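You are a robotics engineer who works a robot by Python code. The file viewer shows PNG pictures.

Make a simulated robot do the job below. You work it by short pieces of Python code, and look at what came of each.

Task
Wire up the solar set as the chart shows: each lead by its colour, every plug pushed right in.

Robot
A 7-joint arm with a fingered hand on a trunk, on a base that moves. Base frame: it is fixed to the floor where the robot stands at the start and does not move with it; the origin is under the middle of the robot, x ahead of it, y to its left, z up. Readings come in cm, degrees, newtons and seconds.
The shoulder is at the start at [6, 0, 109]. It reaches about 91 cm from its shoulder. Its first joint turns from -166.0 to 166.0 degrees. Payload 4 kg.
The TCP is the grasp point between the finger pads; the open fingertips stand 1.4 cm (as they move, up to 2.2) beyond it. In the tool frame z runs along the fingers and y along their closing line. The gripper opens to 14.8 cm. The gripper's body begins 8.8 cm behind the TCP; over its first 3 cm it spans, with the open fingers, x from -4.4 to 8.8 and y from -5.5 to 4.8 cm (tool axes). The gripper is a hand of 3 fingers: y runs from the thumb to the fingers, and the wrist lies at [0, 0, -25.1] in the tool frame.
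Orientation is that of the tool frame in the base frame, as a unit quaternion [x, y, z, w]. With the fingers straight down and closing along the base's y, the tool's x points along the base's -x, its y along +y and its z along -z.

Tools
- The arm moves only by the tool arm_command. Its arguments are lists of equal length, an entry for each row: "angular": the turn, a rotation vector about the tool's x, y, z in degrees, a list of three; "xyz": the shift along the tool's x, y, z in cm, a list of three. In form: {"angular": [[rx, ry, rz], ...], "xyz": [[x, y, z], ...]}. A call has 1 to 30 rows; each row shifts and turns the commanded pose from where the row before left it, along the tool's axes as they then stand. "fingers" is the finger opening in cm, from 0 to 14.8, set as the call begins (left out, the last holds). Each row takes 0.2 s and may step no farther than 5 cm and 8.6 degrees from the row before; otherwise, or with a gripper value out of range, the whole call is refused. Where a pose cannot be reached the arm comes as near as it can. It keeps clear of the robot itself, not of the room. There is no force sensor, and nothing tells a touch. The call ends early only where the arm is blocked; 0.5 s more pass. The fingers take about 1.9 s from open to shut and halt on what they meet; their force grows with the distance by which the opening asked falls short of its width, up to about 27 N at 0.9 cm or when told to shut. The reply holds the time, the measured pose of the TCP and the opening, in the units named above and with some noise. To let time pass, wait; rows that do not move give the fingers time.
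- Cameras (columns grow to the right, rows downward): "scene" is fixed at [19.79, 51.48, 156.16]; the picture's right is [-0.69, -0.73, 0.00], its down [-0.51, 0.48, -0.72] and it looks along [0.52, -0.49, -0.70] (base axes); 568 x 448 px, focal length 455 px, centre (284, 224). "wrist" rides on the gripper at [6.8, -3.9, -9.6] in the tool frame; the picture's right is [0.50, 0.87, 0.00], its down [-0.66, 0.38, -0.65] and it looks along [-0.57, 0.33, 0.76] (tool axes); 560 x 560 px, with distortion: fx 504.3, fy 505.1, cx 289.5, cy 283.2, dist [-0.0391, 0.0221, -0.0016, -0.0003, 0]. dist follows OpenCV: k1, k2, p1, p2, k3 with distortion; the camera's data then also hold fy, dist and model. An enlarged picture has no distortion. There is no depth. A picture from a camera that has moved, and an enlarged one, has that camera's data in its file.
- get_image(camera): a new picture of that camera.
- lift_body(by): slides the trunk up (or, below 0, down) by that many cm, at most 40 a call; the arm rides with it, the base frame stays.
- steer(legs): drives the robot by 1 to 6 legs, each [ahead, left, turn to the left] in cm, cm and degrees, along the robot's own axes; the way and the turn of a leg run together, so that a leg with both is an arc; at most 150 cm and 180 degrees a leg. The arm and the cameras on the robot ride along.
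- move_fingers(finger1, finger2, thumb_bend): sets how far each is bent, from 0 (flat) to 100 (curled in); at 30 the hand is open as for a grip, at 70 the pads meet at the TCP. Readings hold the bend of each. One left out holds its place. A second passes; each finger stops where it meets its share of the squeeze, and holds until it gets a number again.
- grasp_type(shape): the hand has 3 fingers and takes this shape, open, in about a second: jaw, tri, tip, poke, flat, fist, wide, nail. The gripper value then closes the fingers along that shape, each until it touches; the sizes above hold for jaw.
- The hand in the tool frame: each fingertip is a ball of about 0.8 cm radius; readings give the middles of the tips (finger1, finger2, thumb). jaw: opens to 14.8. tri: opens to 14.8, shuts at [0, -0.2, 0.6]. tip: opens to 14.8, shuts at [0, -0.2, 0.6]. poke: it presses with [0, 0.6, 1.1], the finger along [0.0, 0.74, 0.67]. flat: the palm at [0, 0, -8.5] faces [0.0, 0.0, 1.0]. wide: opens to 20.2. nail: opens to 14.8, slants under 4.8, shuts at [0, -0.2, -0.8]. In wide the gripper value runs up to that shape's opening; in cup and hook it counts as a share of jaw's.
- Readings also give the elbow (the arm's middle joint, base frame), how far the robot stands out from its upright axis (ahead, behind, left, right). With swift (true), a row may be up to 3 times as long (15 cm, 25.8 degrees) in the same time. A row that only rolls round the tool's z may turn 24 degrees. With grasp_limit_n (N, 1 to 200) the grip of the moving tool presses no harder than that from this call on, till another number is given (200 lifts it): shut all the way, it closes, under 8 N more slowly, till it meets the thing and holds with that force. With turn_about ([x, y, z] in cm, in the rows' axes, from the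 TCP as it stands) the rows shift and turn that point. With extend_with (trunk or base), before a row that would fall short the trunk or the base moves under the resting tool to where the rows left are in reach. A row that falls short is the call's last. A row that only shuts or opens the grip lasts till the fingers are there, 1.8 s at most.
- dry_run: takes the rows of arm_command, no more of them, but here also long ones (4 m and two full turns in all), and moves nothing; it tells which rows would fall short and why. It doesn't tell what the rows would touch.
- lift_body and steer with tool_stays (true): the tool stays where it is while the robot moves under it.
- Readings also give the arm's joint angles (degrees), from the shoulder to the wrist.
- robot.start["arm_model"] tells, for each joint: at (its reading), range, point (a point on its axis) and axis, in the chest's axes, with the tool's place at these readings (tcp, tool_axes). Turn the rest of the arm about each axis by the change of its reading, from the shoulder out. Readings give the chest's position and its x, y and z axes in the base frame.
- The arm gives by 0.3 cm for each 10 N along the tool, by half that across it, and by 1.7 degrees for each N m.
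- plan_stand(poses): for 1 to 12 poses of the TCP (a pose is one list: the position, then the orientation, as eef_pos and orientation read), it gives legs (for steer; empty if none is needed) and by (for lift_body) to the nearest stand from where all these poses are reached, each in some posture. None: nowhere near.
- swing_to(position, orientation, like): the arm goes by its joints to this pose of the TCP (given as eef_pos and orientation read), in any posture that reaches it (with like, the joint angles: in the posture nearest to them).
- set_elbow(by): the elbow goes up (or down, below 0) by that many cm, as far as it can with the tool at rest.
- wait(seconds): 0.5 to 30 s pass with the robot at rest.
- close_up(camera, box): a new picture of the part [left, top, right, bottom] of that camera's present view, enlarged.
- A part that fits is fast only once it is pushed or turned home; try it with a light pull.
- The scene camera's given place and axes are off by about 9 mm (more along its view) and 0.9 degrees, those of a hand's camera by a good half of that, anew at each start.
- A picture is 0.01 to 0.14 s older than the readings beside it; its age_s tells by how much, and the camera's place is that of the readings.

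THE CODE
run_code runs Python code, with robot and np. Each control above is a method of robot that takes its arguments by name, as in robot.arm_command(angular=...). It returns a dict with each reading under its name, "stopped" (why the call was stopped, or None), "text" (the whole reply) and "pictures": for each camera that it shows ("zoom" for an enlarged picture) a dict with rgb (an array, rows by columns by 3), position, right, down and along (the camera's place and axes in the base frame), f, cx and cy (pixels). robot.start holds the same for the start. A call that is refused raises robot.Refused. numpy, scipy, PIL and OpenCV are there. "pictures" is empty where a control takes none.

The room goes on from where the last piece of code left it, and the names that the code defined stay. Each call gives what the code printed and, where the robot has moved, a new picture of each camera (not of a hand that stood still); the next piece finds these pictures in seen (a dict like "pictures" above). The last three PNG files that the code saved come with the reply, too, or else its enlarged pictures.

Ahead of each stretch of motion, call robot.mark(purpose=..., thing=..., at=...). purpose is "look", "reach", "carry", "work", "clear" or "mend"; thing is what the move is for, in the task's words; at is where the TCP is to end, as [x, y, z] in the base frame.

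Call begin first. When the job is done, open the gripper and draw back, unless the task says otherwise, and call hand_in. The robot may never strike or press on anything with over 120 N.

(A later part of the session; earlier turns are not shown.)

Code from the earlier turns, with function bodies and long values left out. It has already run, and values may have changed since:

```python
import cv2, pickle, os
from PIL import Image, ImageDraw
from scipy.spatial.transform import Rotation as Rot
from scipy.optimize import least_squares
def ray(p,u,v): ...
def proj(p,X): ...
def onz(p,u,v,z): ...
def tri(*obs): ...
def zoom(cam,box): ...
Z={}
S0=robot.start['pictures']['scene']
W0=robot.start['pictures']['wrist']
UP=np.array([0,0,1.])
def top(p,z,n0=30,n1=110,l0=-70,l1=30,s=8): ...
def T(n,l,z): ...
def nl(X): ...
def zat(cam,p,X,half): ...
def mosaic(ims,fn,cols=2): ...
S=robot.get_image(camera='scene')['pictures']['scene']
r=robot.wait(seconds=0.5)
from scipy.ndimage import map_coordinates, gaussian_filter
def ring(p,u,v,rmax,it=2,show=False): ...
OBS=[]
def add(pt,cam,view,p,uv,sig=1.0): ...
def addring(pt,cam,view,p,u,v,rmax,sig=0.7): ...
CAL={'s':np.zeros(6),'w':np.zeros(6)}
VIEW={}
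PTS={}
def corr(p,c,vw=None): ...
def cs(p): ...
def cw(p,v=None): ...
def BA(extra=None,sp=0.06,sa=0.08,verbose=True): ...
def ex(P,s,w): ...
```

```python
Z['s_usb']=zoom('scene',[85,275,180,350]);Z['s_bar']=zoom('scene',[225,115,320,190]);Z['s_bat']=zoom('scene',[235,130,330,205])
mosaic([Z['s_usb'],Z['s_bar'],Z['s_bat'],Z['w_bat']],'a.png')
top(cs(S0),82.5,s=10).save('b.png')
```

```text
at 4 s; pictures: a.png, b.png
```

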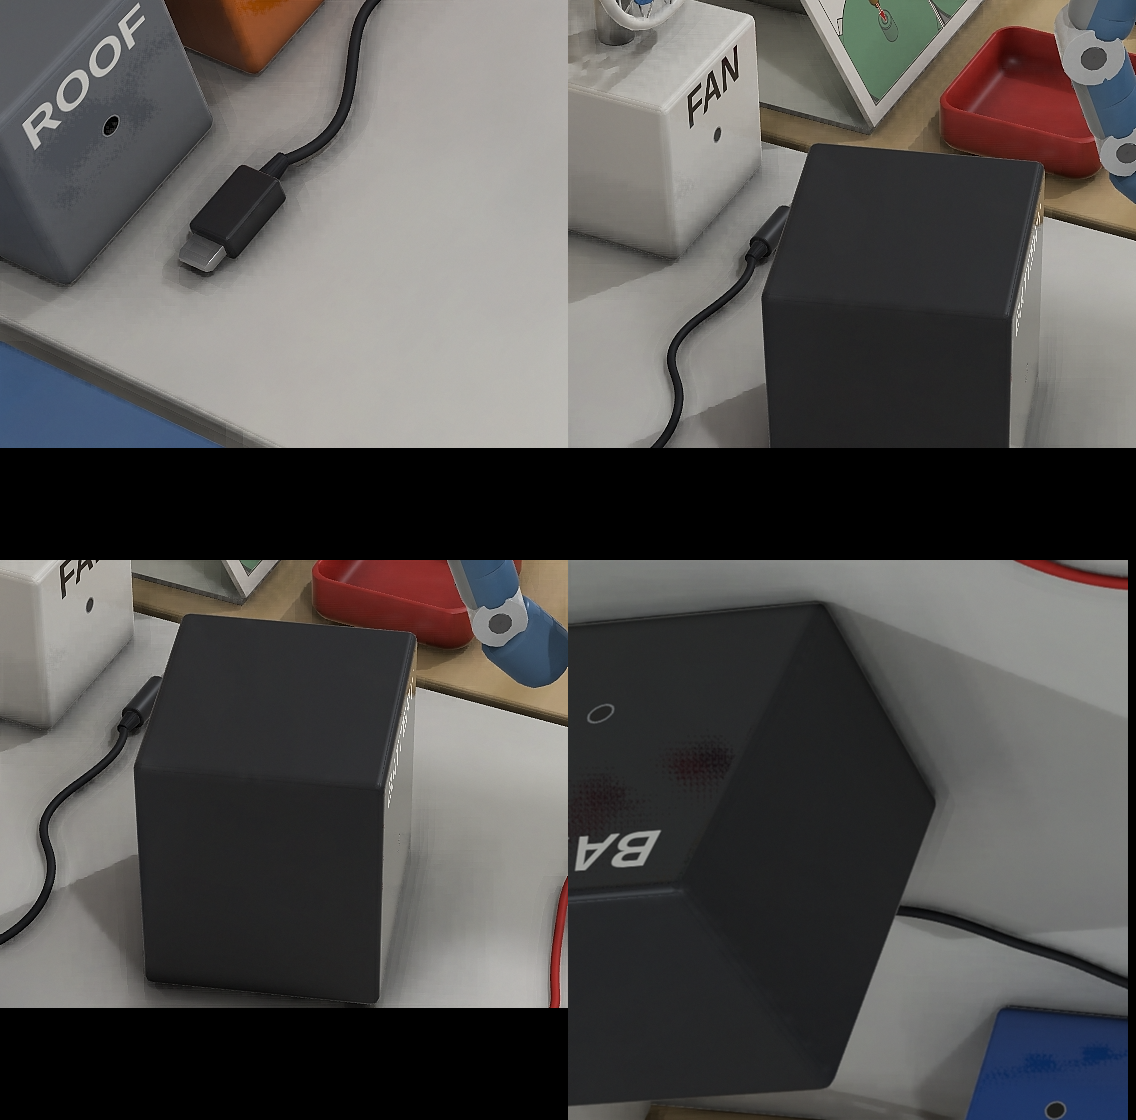

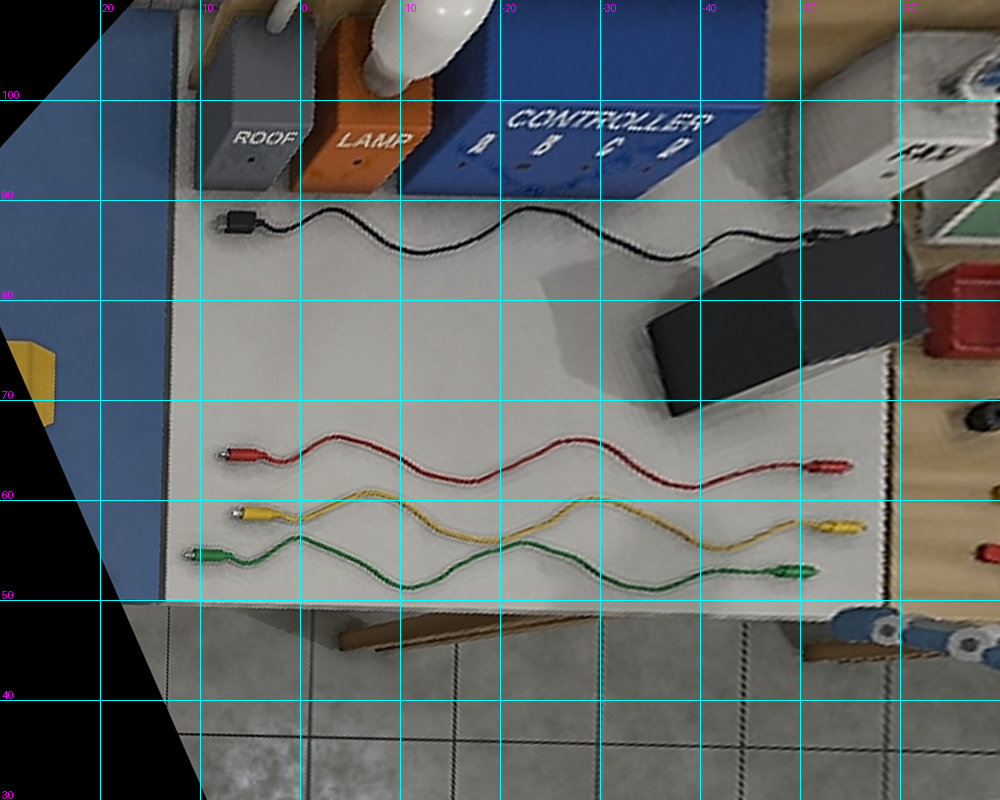

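```python
th=np.radians(21.2);N=np.array([np.cos(th),np.sin(th),0]);L=np.array([-np.sin(th),np.cos(th),0])
ZT=82.4
sb=cs(Z['s_bat']);wb=cw(Z['w_bat'],0)
for n,s,w in [('FL bottom',(380,443),(254,41)),('RL bottom',(146,420),(368,241)),('FL top',(381,228),(113,329)),('RL top',(134,208),(264,527))]:
    X,e=tri((sb,*s),(wb,*w));print(n,nl(X),e)
H=tri((sb,381,228),(wb,113,329))[0][2]
print('RR top',nl(onz(sb,183,54,H)),'FR top',nl(onz(sb,417,72,H)))
su=cs(Z['s_usb'])
print('roof corners',nl(onz(su,67,285,ZT)),nl(onz(su,213,130,ZT)),'lamp',nl(onz(su,260,75,ZT)))
print('usb top corners',[nl(onz(su,*q,ZT+0.9)) for q in [(189,226),(229,245),(284,183),(243,164)]],'bottom',nl(onz(su,235,259,ZT)))
sf=cs(Z['s_bar'])
print('fan corners',nl(onz(sf,107,259,ZT)),nl(onz(sf,194,176,ZT)),'barrel rear, boot',nl(onz(sf,192,246,ZT+.6)),nl(onz(sf,184,261,ZT+.6)),nl(onz(sf,220,211,ZT+.6)))
sp=cs(Z['s_far'])
for n,a,b in [('red',(227,104),(201,148)),('yel',(356,118),(331,164)),('gr',(418,199),(395,246))]: print(n,nl(onz(sp,*a,ZT+.6)),nl(onz(sp,*b,ZT+.6)))
for k in PTS: print(k,nl(PTS[k]))
```

```text
FL bottom [ 68.82 -35.44  82.49] [0.01, 0.01]
RL bottom [ 78.45 -32.82  82.24] [0.03, 0.03]
FL top [ 69.04 -35.48  93.63] [0.03, 0.03]
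RL top [ 78.41 -32.69  93.55] [0.04, 0.04]
RR top [ 81.38 -42.89  93.63] FR top [ 71.94 -45.8   93.63]
roof corners [90.75 12.86 82.4 ] [90.5   5.88 82.4 ] lamp [90.57  3.3  82.4 ]
usb top corners [array([88.03,  9.74, 83.3 ]), array([86.35,  9.78, 83.3 ]), array([86.28,  7.04, 83.3 ]), array([88.02,  7.  , 83.3 ])] bottom [86.41  9.74 82.4 ]
fan corners [ 90.72 -46.53  82.4 ] [ 90.14 -54.26  82.4 ] barrel rear, boot [ 87.17 -48.39  83.  ] [ 86.96 -47.19  83.  ] [ 87.26 -51.44  83.  ]
red [ 64.29 -52.77  83.  ] [ 64.23 -49.05  83.  ]
yel [ 58.31 -54.34  83.  ] [ 58.28 -50.49  83.  ]
gr [ 53.82 -49.72  83.  ] [ 53.78 -46.07  83.  ]
A [ 90.6  -10.63  86.69]
B [ 90.6  -16.46  86.69]
C [ 90.6  -22.28  86.69]
D [ 90.59 -28.09  86.69]
lamp [90.58 -0.81 86.71]
rboot [64.13  5.29 82.91]
roof [90.57  9.21 86.73]
rtip [64.07 10.04 82.97]
yboot [58.31  3.77 82.96]
ytip [58.26  8.56 82.96]
at 4 s; pictures: none, as the robot has not moved
```

```python
rr=r
zh=zat('scene',cs(S0),np.array(rr['eef_pos'])+[0,0,5],42)
Image.fromarray(zh['rgb']).resize((1136,896),Image.LANCZOS).save('a.png')
zh2=zat('scene',cs(S0),np.array(rr['eef_pos'])+[0,0,14],60)
Image.fromarray(zh2['rgb']).resize((1136,896),Image.LANCZOS).save('b.png')
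Rt=Rot.from_quat(rr['orientation']).as_matrix();Pt=np.array(rr['eef_pos'])
for t in rr['fingertips']: print(proj(cs(zh),Pt+Rt@t)*2)
```

```text
[650.2  825.29]
[379.24 759.58]
[506.17 624.08]
at 4 s; pictures: a.png, b.png
```

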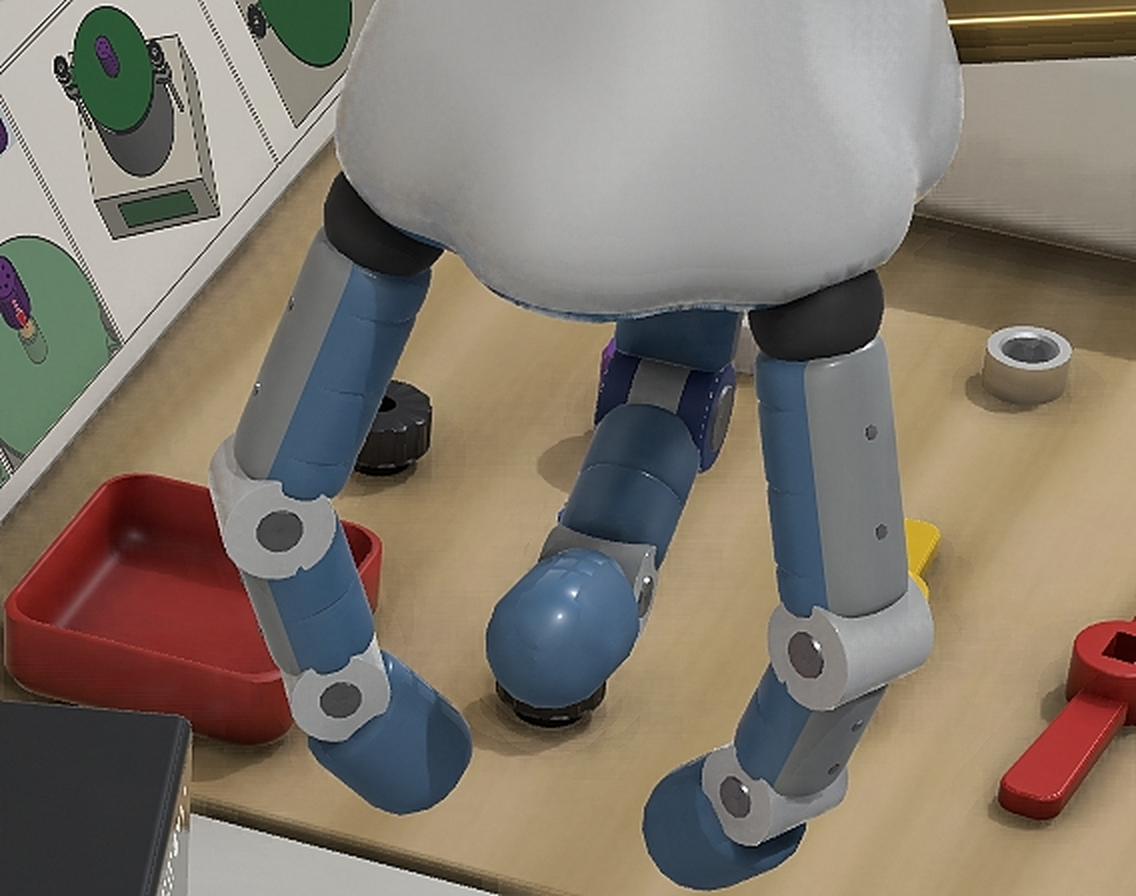

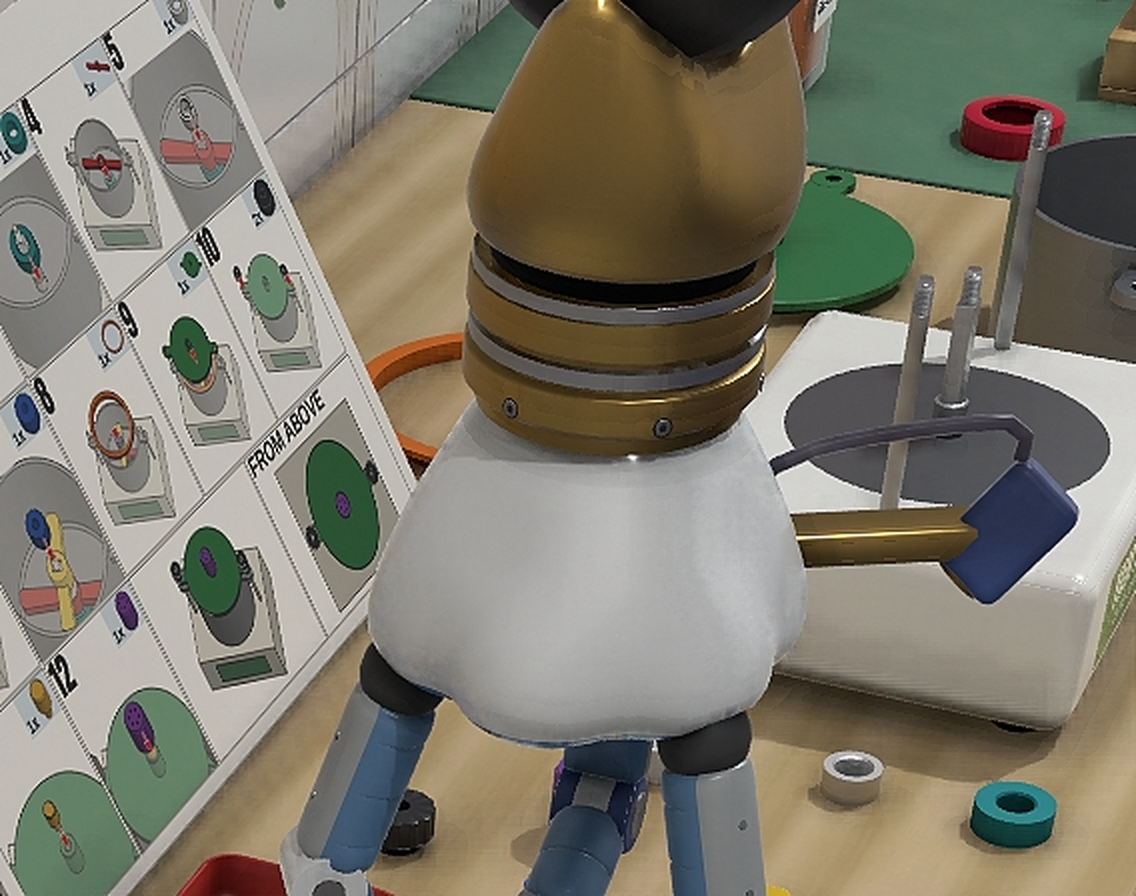

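```python
def onplane(p,u,v,X0,nrm):
    o,d=ray(p,u,v);return o+d*((X0-o)@nrm)/(d@nrm)
ph=cs(zh)
DIRS=[np.array([.866,.5,0]),np.array([-.866,.5,0]),np.array([0,-1.,0])]
for fi,pts in [(1,[('base',385,215,0),('PIP',279,531,1.05),('DIP',341,699,1.0),('tip',408,752,0)]),(0,[('base',817,310,0),('PIP',805,655,1.05),('DIP',735,796,1.0),('tip',703,826,0)])]:
    rad=Rt@DIRS[fi];nr=np.cross(rad,Rt[:,2]);nr*=np.sign(nr@(ph['position']-Pt))
    for n,u,v,off in pts:
        X=onplane(ph,u/2,v/2,Pt+nr*off,nr)-Pt;print(fi,n,round(X@rad,2),round(X@Rt[:,2],2))
# wrist camera in tool frame
WM=np.array([[0.5,0.866,0],[-0.655,0.378,-0.654],[-0.567,0.327,0.756]]).T
Wn=seen['wrist']
def intool(p):
    q=dict(p);q.update(position=np.array([6.8,-3.9,-9.6]),right=WM[:,0],down=WM[:,1],along=WM[:,2]);return corr(q,CAL['w'])
wt=intool(Wn)
for fi,pts in [(0,[('DIP',481,166,1.0)]),(2,[('PIP',142,321,1.05),('DIP',324,321,1.0),('tip',388,390,0)]),(0,[('tip',408,186,0)])]:
    rad=DIRS[fi];nr=np.cross(rad,[0,0,1.]);nr*=np.sign(nr@wt['position'])
    for n,u,v,off in pts:
        X=onplane(wt,u,v,nr*off,nr);print('w',fi,n,round(X@rad,2),round(X[2],2))
print([proj(wt,t) for t in rr['fingertips']])
zw=zoom('wrist',[340,110,540,310]);Image.fromarray(zw['rgb']).save('a.png');print(proj(intool(zw),rr['fingertips'][0]),zw['f'])
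```

```text
1 base 3.13 -9.15
1 PIP 4.7 -4.48
1 DIP 3.57 -1.29
1 tip 2.21 0.51
0 base 4.81 -9.55
0 PIP 6.44 -5.01
0 DIP 5.37 -1.88
0 tip 3.83 -0.03
w 0 DIP 4.62 -0.94
w 2 PIP 2.99 -4.16
w 2 DIP -0.21 -2.5
w 2 tip -2.47 -2.57
w 0 tip 3.19 1.09
[array([391.51, 207.07]), array([287.73, 328.16]), array([402.38, 424.04])]
[142.61 273.04] 1393.1
at 4 s; pictures: a.png
```

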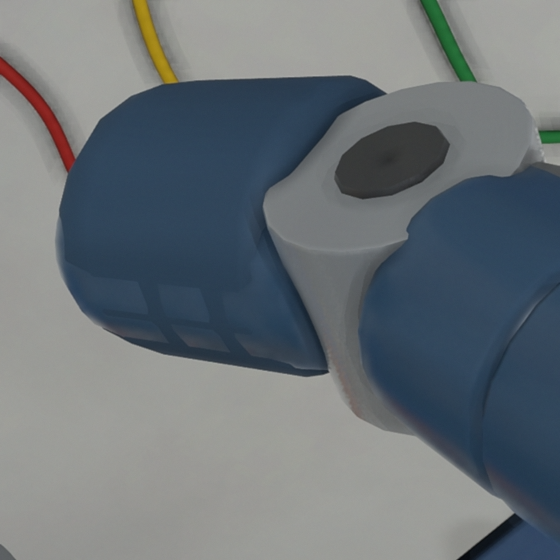

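```python
def Rz(d): return Rot.from_euler('z',d,degrees=True).as_matrix()
def Rx(d): return Rot.from_euler('x',d,degrees=True).as_matrix()
def Ry(d): return Rot.from_euler('y',d,degrees=True).as_matrix()
CFG={'c':np.eye(3),'d':np.c_[[-.5,.8660254,0],[-.8660254,-.5,0],[0,0,1.]]}  # virtual axes in tool axes
def fdir(h): a=np.radians(h);return N*np.cos(a)+L*np.sin(a)
def ori(h,tilt,cfg='c',roll=0):
    f=fdir(h);t=np.radians(tilt);y=f*np.cos(t)+UP*np.sin(t);z=f*np.sin(t)-UP*np.cos(t)
    M=np.c_[np.cross(y,z),y,z];M=Rot.from_rotvec(f*np.radians(roll)).as_matrix()@M
    return M@CFG[cfg].T
def pinch(cfg='c',w=1.25): return CFG[cfg]@np.array([0,(w/2+.8)/.866/2,.6])
def pose_for(X,h,tilt,cfg='c',roll=0,w=1.25):
    R=ori(h,tilt,cfg,roll);return (np.asarray(X,float)-R@pinch(cfg,w),R)
CUR={'p':np.array([59.92,0.16,113.09]),'R':Rot.from_quat([-0.195,0.981,0,-0.0004]).as_matrix()}
def path(wps,v=3.0,w=7.5,blend=0.35,start=None,nmin=1):
    s=start or (CUR['p'],CUR['R']);wps=[s]+list(wps)
    P=[];Q=[]
    for (p0,R0),(p1,R1) in zip(wps[:-1],wps[1:]):
        rv=Rot.from_matrix(R0.T@R1).as_rotvec();c=max(np.linalg.norm(p1-p0)/v,np.degrees(np.linalg.norm(rv))/w,0.05)
        for t in np.linspace(0,1,max(2,int(c*20)),endpoint=False): P.append(p0+(p1-p0)*t);Q.append(Rot.from_matrix(R0@Rot.from_rotvec(rv*t).as_matrix()).as_quat())
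    P.append(wps[-1][0]);Q.append(Rot.from_matrix(wps[-1][1]).as_quat());P=np.array(P);Q=np.array(Q)
    for i in range(1,len(Q)):
        if Q[i]@Q[i-1]<0: Q[i]*=-1
    k=int(min(len(P)*blend,40))|1;A=np.c_[P,Q];A=np.r_[np.repeat(A[:1],k-1,0),A,np.repeat(A[-1:],k-1,0)]
    A=np.array([np.convolve(A[:,j],np.ones(k)/k,'valid') for j in range(7)]).T
    n=max(nmin,int(np.ceil(len(A)/20)));idx=np.linspace(0,len(A)-1,n+1)[1:]
    B=np.array([np.interp(idx,np.arange(len(A)),A[:,j]) for j in range(7)]).T
    return [(b[:3],Rot.from_quat(b[3:]).as_matrix()) for b in B]
def rows(ps):
    p,R=CUR['p'],CUR['R'];an=[];xyz=[]
    for q,S in ps:
        xyz.append([round(float(x),4) for x in R.T@(q-p)]);an.append([round(float(x),4) for x in np.degrees(Rot.from_matrix(R.T@S).as_rotvec())]);p,R=q,S
    return an,xyz
LOG=[]
def report(r):
    R=Rot.from_quat(r['orientation']).as_matrix();e=np.array(r['eef_pos'])-CUR['p']
    print('t',r['time'],'stop',r['stopped'],'tcp',nl(r['eef_pos']),'err',nl(e),'rot',nl(np.degrees(Rot.from_matrix(R@CUR['R'].T).as_rotvec())),'bend',r['bend'],'tips',r['fingertips'],'q',r['joint angles'])
def run(ps,**kw):
    global last
    an,xyz=rows(ps);r=robot.arm_command(angular=an,xyz=xyz,**kw);CUR['p'],CUR['R']=ps[-1];last=r;LOG.append((ps[-1],{k:v for k,v in r.items() if k!='pictures'}));report(r);return r
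def dry(ps):
    an,xyz=rows(ps);print(len(an),'rows',robot.dry_run(angular=an,xyz=xyz)['text'])
def mark(purpose,thing,p): robot.mark(purpose=purpose,thing=thing,at=[round(float(v),1) for v in p])
# clearance model
def chain(b):
    tb=[30,60,70,100];J=np.array([[[3.95,-9.35],[7.6,-6.0],[8.4,-2.3],[8.2,.6]],[[3.95,-9.35],[5.55,-4.75],[4.45,-1.6],[2.68,.6]],[[3.95,-9.35],[4.7,-4.5],[3.0,-1.4],[.8,.6]],[[3.95,-9.35],[3.1,-4.5],[0,-3.0],[-2.67,-3.2]]])
    return np.array([[np.interp(b,tb,J[:,j,k]) for k in range(2)] for j in range(4)])
def spheres(bend):
    S=[]
    for i,(d,b) in enumerate(zip(DIRS,bend)):
        C=chain(b)
        for j in range(3):
            for t in np.linspace(0,1,5): q=C[j]*(1-t)+C[j+1]*t;S.append((*(d*q[0]+[0,0,q[1]]),1.1 if j<2 else 1.1-0.2*t,i))
    for z in(-9.8,-12.6):
        for a in np.linspace(0,6.283,16,endpoint=False): S.append((3.9*np.cos(a),3.9*np.sin(a),z,1.1,3))
    for z in(-16,-19,-22,-25): S.append((0,0,z,4.3,3))
    S+=[(7.2,-4.1,-10.2,2.0,4),(5.2,-3,-10.5,1.0,4)]
    return np.array(S)
BOX={'ctrl':((95.1,-19.4),0,(4.5,11.7),11.0),'roof':((95,9.3),0,(4.4,3.6),8.6),'lamp':((95,-.8),0,(4.4,4.1),8.6),'bulb':((95,-.8),0,(3.4,3.4),17.5),'fan':((95,-50.4),0,(4.5,4),8.8),'fanhead':((95,-50.4),0,(4,5.5),22),
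 'bat':((75.15,-39.2),16,(4.9,5.35),11.3),'board':((101,-22),0,(1.5,36),50),'easel':((95,-75),0,(8,17),30),'tray':((80.5,-64),0,(5,5),3.5)}
def clear(ps,bend,top=4):
    S=spheres(bend);out={}
    for p,R in ps:
        X=nl(p+S[:,:3]@R.T)
        for n,(c,a,hf,h) in BOX.items():
            q=(X[:,:2]-c)@Rz(a)[:2,:2];d=np.c_[np.abs(q)-hf,X[:,2]-ZT-h];dd=np.linalg.norm(np.maximum(d,0),axis=1)+np.minimum(d.max(1),0)-S[:,3]
            k=dd.argmin()
            if dd[k]<out.get(n,(99,))[0]: out[n]=(round(float(dd[k]),2),['f1','f2','th','palm','cam'][int(S[k,4])])
        dd=X[:,2]-ZT-S[:,3];k=dd.argmin()
        if dd[k]<out.get('table',(99,))[0]: out['table']=(round(float(dd[k]),2),['f1','f2','th','palm','cam'][int(S[k,4])])
    print(sorted(out.items(),key=lambda x:x[1][0])[:top])
TILT=22
wp1=pose_for(T(57,-33,103),5,15)
wp2=pose_for(T(58.3,-51.3,89),-90,TILT)
ps=path([wp1]);dry(ps);clear(ps,[60,60,100])
ps2=path([wp2],start=wp1);dry(ps+ps2[1::2]+[ps2[-1]]);clear(ps2,[60,60,100])
clear([pose_for(T(58.3,-51.3,83.2),-90,TILT)],[60,60,100])
for k in 'CD': clear([pose_for(PTS[k]-N*d,0,TILT) for d in (1.9,4,6)],[66,66,100])
```

```text
14 rows every row is in reach
fingertips at the last pose, as now bent (base frame): [[64.5, -7.9, 103.2], [66.6, -12.0, 103.2], [65.8, -9.8, 107.4]]
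[('bat', (13.79, 'f2')), ('table', (19.83, 'f1')), ('fanhead', (32.71, 'f2')), ('tray', (33.25, 'f2'))]
22 rows every row is in reach
fingertips at the last pose, as now bent (base frame): [[75.3, -26.3, 89.3], [71.0, -28.0, 89.3], [73.1, -27.0, 93.5]]
[('bat', (4.37, 'cam')), ('table', (5.89, 'f1')), ('tray', (15.1, 'f1')), ('fanhead', (23.6, 'cam'))]
[('table', (0.09, 'f1')), ('bat', (3.34, 'cam')), ('tray', (13.87, 'f1')), ('fan', (23.27, 'cam'))]
[('ctrl', (0.69, 'f1')), ('table', (3.37, 'f1')), ('bat', (5.95, 'palm')), ('board', (9.59, 'f1'))]
[('ctrl', (0.69, 'f1')), ('bat', (0.94, 'palm')), ('table', (3.37, 'f1')), ('board', (9.59, 'f1'))]
at 4 s; pictures: scene, wrist
```

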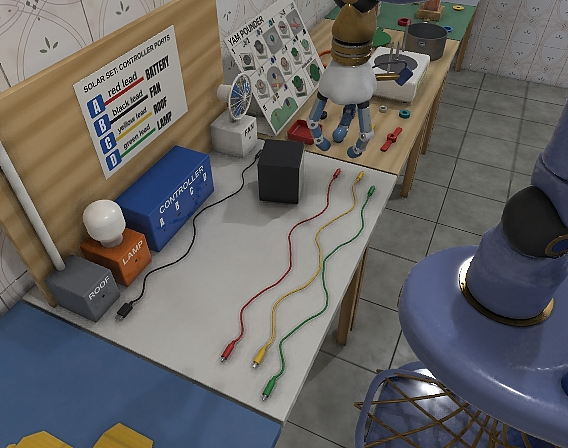

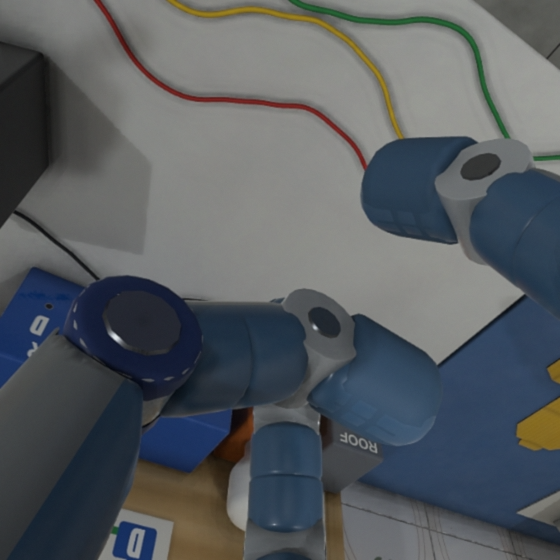

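```python
def camat(p,R,base=None):
    q={k:v for k,v in (base or W0).items() if k!='rgb'};M=R@WM;q.update(position=p+R@np.array([6.8,-3.9,-9.6]),right=M[:,0],down=M[:,1],along=M[:,2]);return q
bat=onplane(cw(Z['w_bat'],0),32.4,153.1,T(69,-35.5,0),fdir(16));print(nl(bat))
fan=onplane(cs(Z['s_fan']),238.7,122.9,T(90.6,0,0),N);print(nl(fan))
for X,h,t in [((57,-33,103),5,15),((57,-31,103),30,22),((57,-31,103),0,22),((57,-34,101),-20,22),((57,-31,105),20,30),((57,-38,100),-30,22)]:
    c=camat(*pose_for(T(*X),h,t));print(X,h,t,{k:np.round(proj(c,v)) for k,v in dict(A=PTS['A'],C=PTS['C'],D=PTS['D'],bat=bat,fan=fan,yel=T(58.3,-52,83)).items()})
```

```text
[ 70.52 -40.81  86.6 ]
[ 90.6  -50.97  86.66]
(57, -33, 103) 5 15 {'A': array([884., -15.]), 'C': array([689., 139.]), 'D': array([618., 196.]), 'bat': array([336., 226.]), 'fan': array([418., 356.]), 'yel': array([103., 247.])}
(57, -31, 103) 30 22 {'A': array([592., 183.]), 'C': array([476., 251.]), 'D': array([422., 283.]), 'bat': array([192., 255.]), 'fan': array([230., 394.]), 'yel': array([-89., 215.])}
(57, -31, 103) 0 22 {'A': array([823., -86.]), 'C': array([645.,  85.]), 'D': array([582., 148.]), 'bat': array([308., 215.]), 'fan': array([406., 320.]), 'yel': array([ 85., 263.])}
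(57, -34, 101) -20 22 {'A': array([ 2167., -1536.]), 'C': array([ 904., -199.]), 'D': array([775., -48.]), 'bat': array([405., 147.]), 'fan': array([549., 236.]), 'yel': array([188., 252.])}
(57, -31, 105) 20 30 {'A': array([583.,  61.]), 'C': array([472., 153.]), 'D': array([422., 195.]), 'bat': array([190., 210.]), 'fan': array([255., 333.]), 'yel': array([-81., 222.])}
(57, -38, 100) -30 22 {'A': array([  89632., -108658.]), 'C': array([ 1755., -1162.]), 'D': array([1068., -390.]), 'bat': array([462.,  55.]), 'fan': array([647., 150.]), 'yel': array([230., 213.])}
at 4 s; pictures: none, as the robot has not moved
```

```python
wp1=pose_for(T(57,-31,103),31,21)
mark('reach','yellow lead plug for port C',pose_for(T(58.3,-51.3,83.2),-90,TILT)[0])
r=run(path([wp1]))
print(r['pictures'].keys())
W2=robot.get_image(camera='wrist')['pictures']['wrist']
c=camat(*wp1);print(W2['position']-c['position'],W2['along']-c['along'])
Z['w2_CD']=zat('wrist',cw(W2),(PTS['C']+PTS['D'])/2,47);Z['w2_bat']=zat('wrist',cw(W2),bat,47)
mosaic([Z['w2_CD'],Z['w2_bat']],'a.png')
```

```text
t 6.6 stop None tcp [ 56.14 -31.7  103.37] err [-0.02 -0.19  0.1 ] rot [ 0.28 -0.13  0.19] bend [60.0, 60.0, 100.0] tips [[2.32, 1.36, 0.6], [-2.33, 1.3, 0.65], [0.07, 2.79, -3.82]] q [-18.4, -3.3, -50.3, 128.1, 22.7, 46.0, -76.6]
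dict_keys([])
[-0.14 -0.01  0.02] [0.   0.01 0.  ]
at 7 s; pictures: scene, wrist, a.png
```

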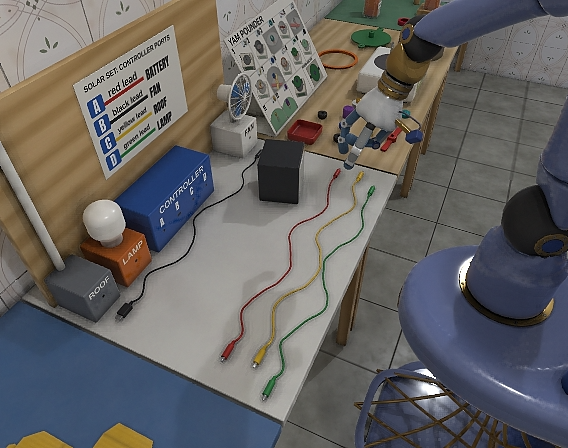

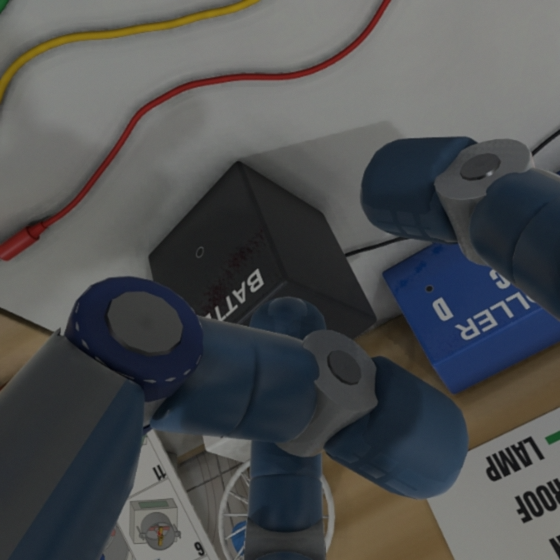

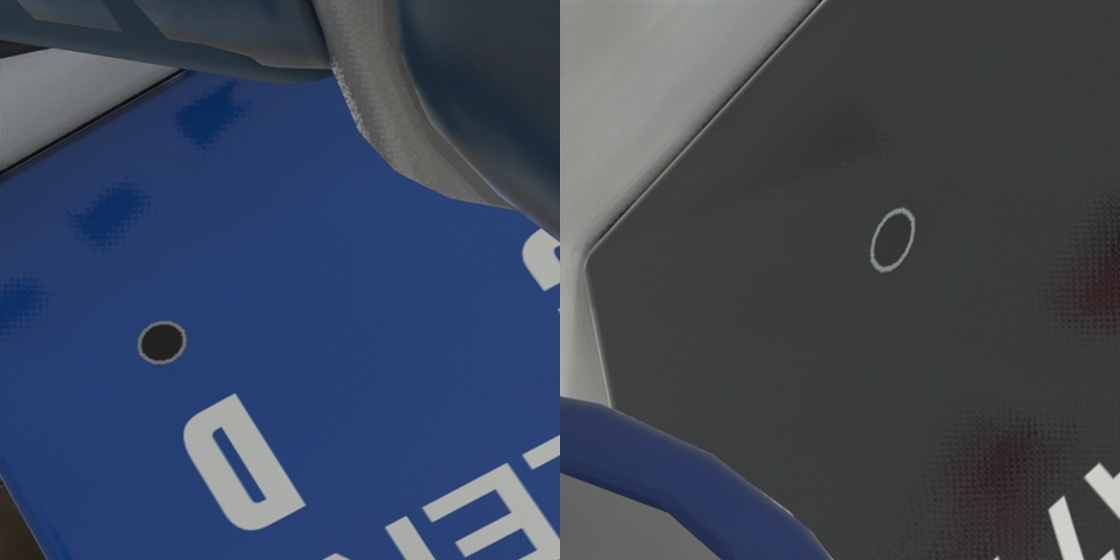

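```python
addring('D','w',2,Z['w2_CD'],162,342,32);addring('bat','w',2,Z['w2_bat'],333,239,36)
Z['w2_batc']=zoom('wrist',[200,140,310,250]);Z['w2_red']=zoom('wrist',[0,195,94,289]);Z['w2_ct']=zoom('wrist',[370,260,510,400])
def corner(p,u,v,w=5):
    g=p['rgb'].astype(np.float32).mean(2)
    return cv2.cornerSubPix(g,np.array([[[u,v]]],np.float32),(w,w),(-1,-1),(3,40,0.01))[0,0]
for pt,l in {'Dbl':[('w',2,'w2_CD',237,394),('w',1,'w1_CD',117,288),('w',0,'w_ctrl',139,210)],'Dtl':[('w',2,'w2_CD',305,504),('w',1,'w1_CD',66,388),('w',0,'w_ctrl',126,263)]}.items():
    for c,v,k,u,w in l: q=corner(Z[k],u,w,4);print(pt,k,q);add(pt,c,v,Z[k],q,1.2)
mosaic([Z['w2_batc'],Z['w2_red'],Z['w2_ct'],Z['s_far']],'a.png')
src=BA.__code__
def ex(P,s,w):
    e=[(P[k][2]-P['B'][2])/0.01 for k in ['A','C','D','lamp','roof','bat']]+[(P['rtip'][2]-P['ytip'][2])/0.05]
    return e
def BA(extra=None,sp=0.08,sa=0.12,verbose=True):
    names=sorted({o[0] for o in OBS if len({q[2] for q in OBS if q[0]==o[0]})>1});ob=[o for o in OBS if o[0] in names]
    views=sorted({o[2] for o in ob if o[1]=='w'},key=str)
    X0=[PTS[n] if n in PTS else tri(*[(o[3],*o[4]) for o in ob if o[0]==n])[0] for n in names]
    x0=np.r_[CAL['s'],CAL['w'],np.concatenate([VIEW.get(v,np.zeros(6)) for v in views]),np.ravel(X0)]
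    def un(x): return x[:6],x[6:12],dict(zip(views,x[12:12+6*len(views)].reshape(-1,6))),dict(zip(names,x[12+6*len(views):].reshape(-1,3)))
    def f(x):
        s,w,V,P=un(x);res=[]
        for n,c,v,p,uv,sg in ob: res.append((proj(corr(p,s) if c=='s' else corr(p,w,V[v]),P[n])-uv)/sg)
        res+= [s/[.7,.7,1.8,.7,.7,.7],w/[.45,.45,.8,.45,.45,.45]]+[V[v]/([sp]*3+[sa]*3) for v in views]
        if extra: res.append(np.array(extra(P,s,w),float))
        return np.concatenate(res)
    sol=least_squares(f,x0,loss='soft_l1',f_scale=2.0,max_nfev=25);s,w,V,P=un(sol.x)
    CAL['s'],CAL['w']=s,w;VIEW.update(V);PTS.update(P)
    C=np.linalg.inv(sol.jac.T@sol.jac);sd=np.sqrt(np.diag(C))
    if verbose:
        print('cost',sol.cost,'n',len(sol.fun));print('scene',s,sd[:6]);print('wrist',w,sd[6:12])
        for i,n in enumerate(names): print(n,nl(P[n]),sd[12+6*len(views)+3*i:][:3])
        for v in views: print(v,V[v])
    return sol
sol=BA(ex)
```

```text
D 2 [161.47 342.11] [35.38 42.14] 0.2
bat 2 [332.16 239.42] [31.93 57.04] 0.17
Dbl w2_CD [234.48 392.79]
Dbl w1_CD [116.64 287.49]
Dbl w_ctrl [139.26 210.14]
Dtl w2_CD [305.35 504.81]
Dtl w1_CD [ 63.46 388.48]
Dtl w_ctrl [125.52 263.85]
cost 91.34021336529781 n 113
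scene [ 0.01 -0.16 -2.95 -0.14  0.25  0.77] [0.5  0.51 0.71 0.24 0.3  0.36]
wrist [-0.04 -0.44  0.55 -0.52 -0.12  0.07] [0.29 0.35 0.52 0.26 0.24 0.23]
A [ 90.11 -10.57  87.29] [0.51 0.3  0.66]
B [ 90.03 -16.33  87.29] [0.52 0.29 0.66]
C [ 89.95 -22.07  87.29] [0.54 0.29 0.66]
D [ 89.87 -27.77  87.29] [0.56 0.29 0.66]
Dbl [ 89.4  -27.25  88.97] [0.58 0.3  0.66]
Dtl [ 89.45 -27.27  91.15] [0.56 0.3  0.65]
bat [ 69.19 -39.81  87.5 ] [0.62 0.29 0.7 ]
lamp [90.25 -0.79 87.29] [0.49 0.33 0.66]
rboot [64.16  5.41 83.13] [0.34 0.29 0.66]
roof [90.37  9.23 87.3 ] [0.48 0.37 0.66]
rtip [64.12 10.16 83.18] [0.35 0.31 0.66]
yboot [58.36  3.89 83.12] [0.32 0.27 0.65]
ytip [58.31  8.67 83.16] [0.32 0.29 0.66]
0 [ 0.    0.09 -0.2   0.    0.01  0.02]
1 [-0.05  0.05 -0.1   0.13 -0.05  0.18]
2 [-0.33 -0.24  0.09  0.1  -0.11 -0.43]
at 7 s; pictures: a.png
```

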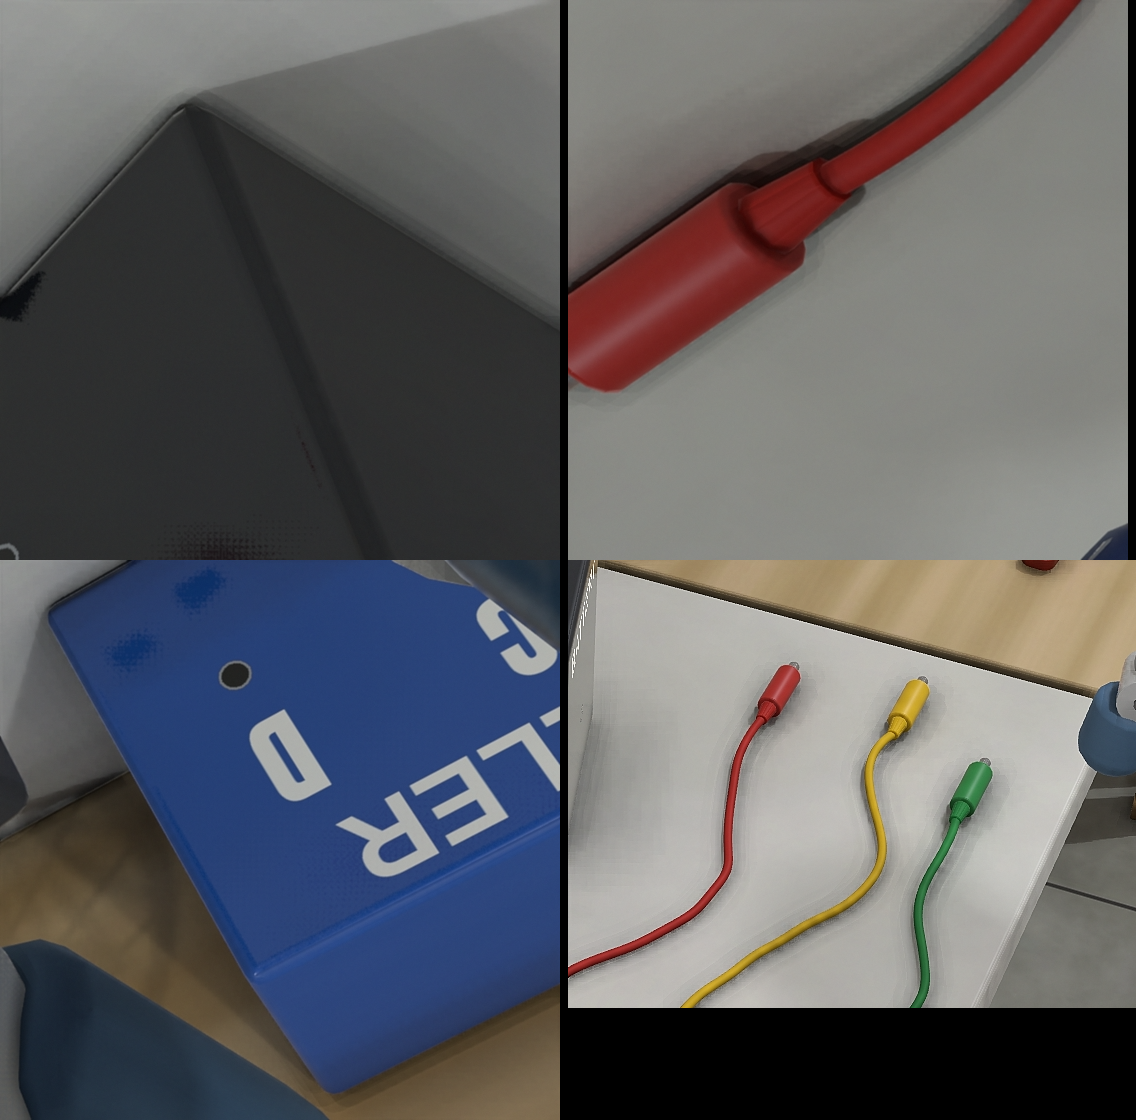

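```python
def ex(P,s,w):
    e=[(P[k][2]-P['B'][2])/0.01 for k in ['A','C','D','lamp','roof']]+[(P['rtip'][2]-P['ytip'][2])/0.05]
    return e
sol=BA(ex,verbose=False);sol=BA(ex)
def resid():
    for n,c,v,p,uv,sg in OBS:
        if n in PTS:
            e=proj(cs(p) if c=='s' else cw(p,v),PTS[n])-uv
            if np.linalg.norm(e)>1.5*sg: print(n,c,v,e)
resid()
```

```text
cost 4.031380301780666 n 112
scene [-0.11 -0.16 -2.68 -0.12 -0.12  0.03] [0.48 0.5  0.65 0.23 0.28 0.33]
wrist [ 0.14  0.34  1.01  0.01 -0.1  -0.52] [0.24 0.32 0.52 0.23 0.22 0.22]
A [ 90.77 -10.1   86.96] [0.43 0.27 0.65]
B [ 90.8  -15.88  86.96] [0.44 0.26 0.65]
C [ 90.83 -21.66  86.96] [0.45 0.24 0.65]
D [ 90.86 -27.43  86.96] [0.46 0.24 0.65]
Dbl [ 90.89 -26.88  88.35] [0.46 0.24 0.64]
Dtl [ 90.89 -26.89  90.6 ] [0.46 0.24 0.64]
bat [ 70.74 -40.02  87.06] [0.61 0.18 0.73]
lamp [90.72 -0.34 86.96] [0.42 0.3  0.65]
rboot [64.42  5.55 83.1 ] [0.31 0.27 0.65]
roof [90.66  9.63 86.96] [0.42 0.35 0.65]
rtip [64.34 10.27 83.14] [0.31 0.29 0.65]
yboot [58.64  3.99 83.14] [0.29 0.25 0.65]
ytip [58.56  8.75 83.14] [0.29 0.27 0.65]
0 [ 0.02  0.02 -0.03 -0.02  0.03  0.  ]
1 [-0.02 -0.01  0.03  0.03 -0.01  0.04]
2 [ 0.   -0.02 -0.01 -0.02  0.01 -0.03]
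at 7 s; pictures: none, as the robot has not moved
```

```python
ZT=82.55
sp=cs(Z['s_far'])
a=onz(sp,356,118,ZT+.6);b=onz(sp,331,164,ZT+.6);print(nl(a),nl(b))
G=b+(a-b)/np.linalg.norm(a-b)*1.0
wp2=pose_for(G+UP*4.5,-90,TILT)
ps=path([pose_for(T(57.5,-45,96),-45,TILT),wp2]);clear(ps,[60,60,100])
r=run(ps)
W3=robot.get_image(camera='wrist')['pictures']['wrist']
Z['w3_y']=zat('wrist',cw(W3),(a+b)/2,75)
Z['s3']=zat('scene',cs(S0),G+UP*2,38)
mosaic([Z['w3_y'],Z['s3']],'a.png')
```

```text
[ 58.94 -53.92  83.15] [ 58.89 -50.08  83.15]
[('bat', (3.09, 'cam')), ('table', (4.39, 'f1')), ('tray', (14.23, 'f1')), ('fanhead', (23.02, 'cam'))]
t 11.0 stop None tcp [ 58.89 -50.15  88.  ] err [-0.01 -0.06  0.1 ] rot [0.09 0.12 0.02] bend [60.0, 60.0, 100.0] tips [[2.32, 1.36, 0.6], [-2.33, 1.3, 0.65], [0.07, 2.79, -3.82]] q [-13.7, 48.4, -58.2, 113.8, 42.7, 30.6, 25.7]
at 11 s; pictures: scene, wrist, a.png
```

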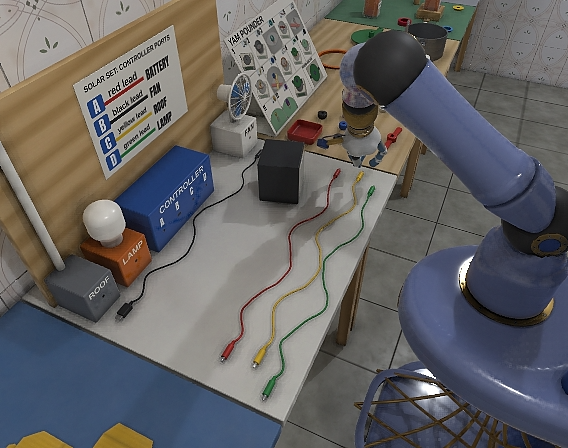

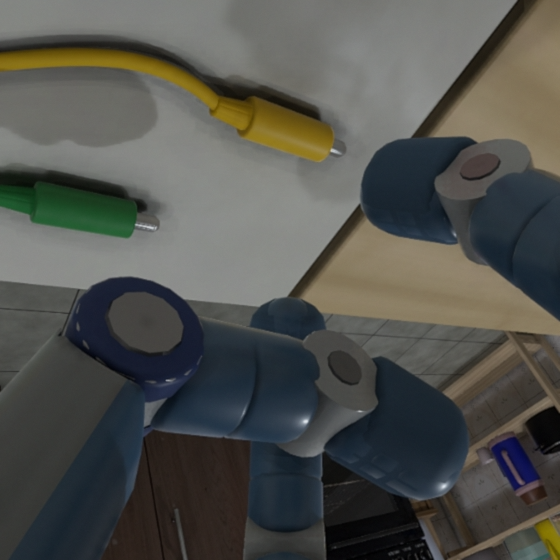

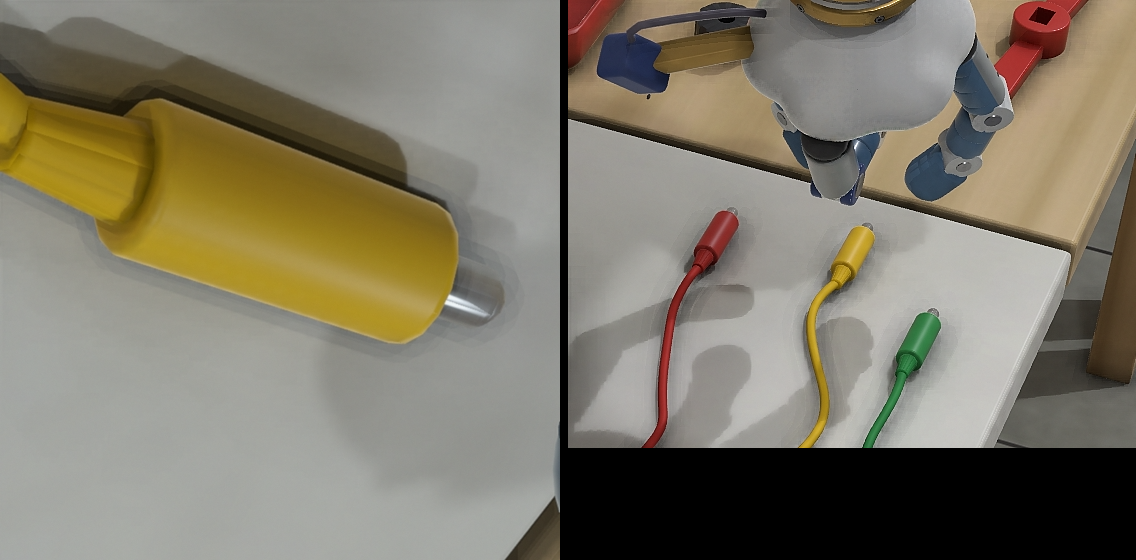

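```python
DIM=dict(R=0.62,Lb=2.8,rho=0.1,Rp=0.26,Lp=0.92,b0=0.40,b1=0.27,bl=1.0)
def rays(p,uv):
    uv=np.asarray(uv,float);d=np.outer((uv[:,0]-p['cx'])/p['f'],p['right'])+np.outer((uv[:,1]-p['cy'])/p['f'],p['down'])+p['along']
    return np.array(p['position'],float),d/np.linalg.norm(d,axis=1)[:,None]
def sdf_round(X,F,ax,D,parts='b'):
    q=X-F;s=q@ax;r=np.sqrt(np.maximum((q*q).sum(-1)-s*s,1e-12))
    def cyl(R,s0,s1,rho):
        a=r-(R-rho);b=np.abs(s-(s0+s1)/2)-((s1-s0)/2-rho)
        return np.hypot(np.maximum(a,0),np.maximum(b,0))+np.minimum(np.maximum(a,b),0)-rho
    if parts=='b': return cyl(D['R'],-D['Lb'],0,D['rho'])
    if parts=='p': return cyl(D['Rp'],-0.5,D['Lp'],0.15)
def raymin(o,d,C,fn,span=3.5):
    t0=(C-o)@d.T;lo=t0-span;hi=t0+span
    for _ in range(28):
        a=lo+(hi-lo)*.382;b=lo+(hi-lo)*.618;m=fn(o+d*a[:,None])<fn(o+d*b[:,None]);hi=np.where(m,b,hi);lo=np.where(m,lo,a)
    t=(lo+hi)/2;return fn(o+d*t[:,None]),t
def colscore(rgb,col):
    a=gaussian_filter(rgb.astype(float),(0.6,0.6,0));R,G,B=a[...,0],a[...,1],a[...,2]
    return {'y':(R+G)/2-B,'r':R-(G+B)/2,'g':G-np.maximum(R,B),'k':-a.mean(2)}[col]
def fingermask(rgb):
    a=gaussian_filter(rgb.astype(float),(1,1,0));return (a[...,2]-a[...,0]>0.22*a[...,2])&(a[...,2]>a[...,1]+2)
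def circ(F,ax,R,s,n=48):
    e1=np.cross(ax,[0.3,0.2,.93]);e1/=np.linalg.norm(e1);e2=np.cross(ax,e1);a=np.linspace(0,2*np.pi,n,endpoint=False)
    return F+ax*s+R*(np.outer(np.cos(a),e1)+np.outer(np.sin(a),e2))
def hull2(p,X): return cv2.convexHull(proj(p,X).astype(np.float32))[:,0].astype(float)
def bodyhull(p,F,ax,D):
    k=D['rho'];return hull2(p,np.concatenate([circ(F,ax,D['R']-k+k*np.cos(t),s+sg*k*np.sin(t)) for s,sg in((-k,1),(-D['Lb']+k,-1)) for t in(0,.5,1,1.57)]))
def pinhull(p,F,ax,D): return hull2(p,np.concatenate([circ(F,ax,D['Rp'],0),circ(F,ax,D['Rp'],D['Lp']-.3),circ(F,ax,D['Rp']*.45,D['Lp'])]))
def samplehull(H,step):
    H2=np.r_[H,H[:1]];s=np.r_[0,np.cumsum(np.linalg.norm(np.diff(H2,axis=0),axis=1))];t=np.arange(0,s[-1],step)
    f=lambda t:np.c_[np.interp(t%s[-1],s,H2[:,0]),np.interp(t%s[-1],s,H2[:,1])]
    P=f(t);Tn=f(t+2)-f(t-2);Nn=np.c_[Tn[:,1],-Tn[:,0]];Nn/=np.linalg.norm(Nn,axis=1)[:,None];Nn*=np.sign(((P-H.mean(0))*Nn).sum(1))[:,None];return P,Nn
def edges(p,H,col,rng,step=4,thr=2.0,fm=True):
    sc=colscore(p['rgb'],col);P,Nn=samplehull(H,step);tt=np.arange(-rng,rng+.01,0.25)
    U=P[:,None]+Nn[:,None]*tt[None,:,None];V=map_coordinates(sc,[U[...,1],U[...,0]],order=1,mode='nearest');g=-np.gradient(V,axis=1)*4
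    g=gaussian_filter(g,(0,2));k=g.argmax(1);E=U[np.arange(len(P)),k];h,w=sc.shape
    ok=(g.max(1)>thr)&(k>0)&(k<len(tt)-1)&(E[:,0]>3)&(E[:,1]>3)&(E[:,0]<w-4)&(E[:,1]<h-4)
    if fm:
        M=fingermask(p['rgb']).astype(float);O=E+Nn*5;ok&=map_coordinates(M,[O[:,1],O[:,0]],order=0,mode='nearest')<.5
    return E[ok]
def axof(h,pt): return fdir(h)*np.cos(np.radians(pt))+UP*np.sin(np.radians(pt))
def fitround(pics,F,h,pt,col,free=(),prior=None,rngs=(30,12,5,3),D=None,fm=True):
    D=dict(D or DIM);x=np.r_[F,h,pt,[D[k] for k in free]]
    for rng in rngs:
        D.update(zip(free,x[5:]));ax=axof(x[3],x[4]);Es=[]
        for p in pics:
            sc=p['f']/np.linalg.norm(x[:3]-p['position'])/120
            Es.append(edges(p,bodyhull(p,x[:3],ax,D),col,max(2.0,rng*sc),step=max(2,4*sc),fm=fm))
        RS=[rays(p,E) for p,E in zip(pics,Es)]
        def f(x):
            D.update(zip(free,x[5:]));ax=axof(x[3],x[4]);res=[]
            for p,(o,d) in zip(pics,RS):
                e,t=raymin(o,d,x[:3]-ax*1.4,lambda X:sdf_round(X,x[:3],ax,D));res.append(e/t*p['f'])
            if prior: res.append(np.array(prior(x),float))
            return np.concatenate(res)
        sol=least_squares(f,x,loss='cauchy' if rng<20 else 'soft_l1',f_scale=max(0.7,rng/8),diff_step=1e-6,x_scale=np.r_[.1,.1,.1,2,2,[.05]*len(free)],max_nfev=40);x=sol.x
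    D.update(zip(free,x[5:]));C=np.linalg.pinv(sol.jac.T@sol.jac)
    print('F',nl(x[:3]),'h,pitch',x[3:5],{k:round(D[k],3) for k in free},'n',[len(E) for E in Es],'med',round(np.median(np.abs(sol.fun)),2),'sd',np.sqrt(np.diag(C))[:5]*.5)
    return x[:3],x[3],x[4],D,Es
def draw(p,polys=(),pts=(),marks=()):
    im=p['rgb'].copy()
    for H in polys: cv2.polylines(im,[np.round(np.asarray(H)*8).astype(np.int32)],True,(255,0,255),1,cv2.LINE_AA,3)
    for E in pts:
        for e in E: cv2.circle(im,(int(round(e[0])),int(round(e[1]))),1,(0,255,255),-1)
    for e in marks: cv2.drawMarker(im,(int(round(e[0])),int(round(e[1]))),(255,60,0),cv2.MARKER_CROSS,12,1)
    return im
pw=cw(Z['w3_y']);psn=cs(Z['s3'])
F0=onz(pw,425,275,ZT+.6)
F,h,pt,D,Es=fitround([pw],F0,-90,0,'y',free=('R','Lb','rho'),prior=lambda x:[(x[2]-ZT-.62)/.002])
F2,h2,pt2,D2,Es2=fitround([psn],onz(psn,294,232,ZT+.6),-90,0,'y',free=('R','Lb'),prior=lambda x:[(x[2]-ZT-.62)/.002,x[4]/.05],D=D)
mosaic([draw(pw,[bodyhull(pw,F,axof(h,pt),D),pinhull(pw,F,axof(h,pt),D)],Es),draw(psn,[bodyhull(psn,F2,axof(h2,pt2),D2),pinhull(psn,F2,axof(h2,pt2),D2)])],'a.png')
print(tri((pw,*proj(pw,F)),(psn,*proj(psn,F2))),nl(tri((pw,*proj(pw,F)),(psn,*proj(psn,F2)))[0]))
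```

```text
F [ 59.38 -53.1   83.17] h,pitch [-89.34   0.72] {'R': np.float64(0.589), 'Lb': np.float64(2.77), 'rho': np.float64(0.082)} n [223] med 0.12 sd [0.01 0.01 0.   0.24 0.51]
F [ 58.94 -52.99  83.17] h,pitch [-89.7  -0. ] {'R': np.float64(0.573), 'Lb': np.float64(2.842)} n [69] med 0.02 sd [0.01 0.01 0.   0.22 0.02]
(array([ 74.47, -28.56,  82.66]), [0.05, 0.05]) [ 59.1  -53.56  82.66]
at 11 s; pictures: a.png
```

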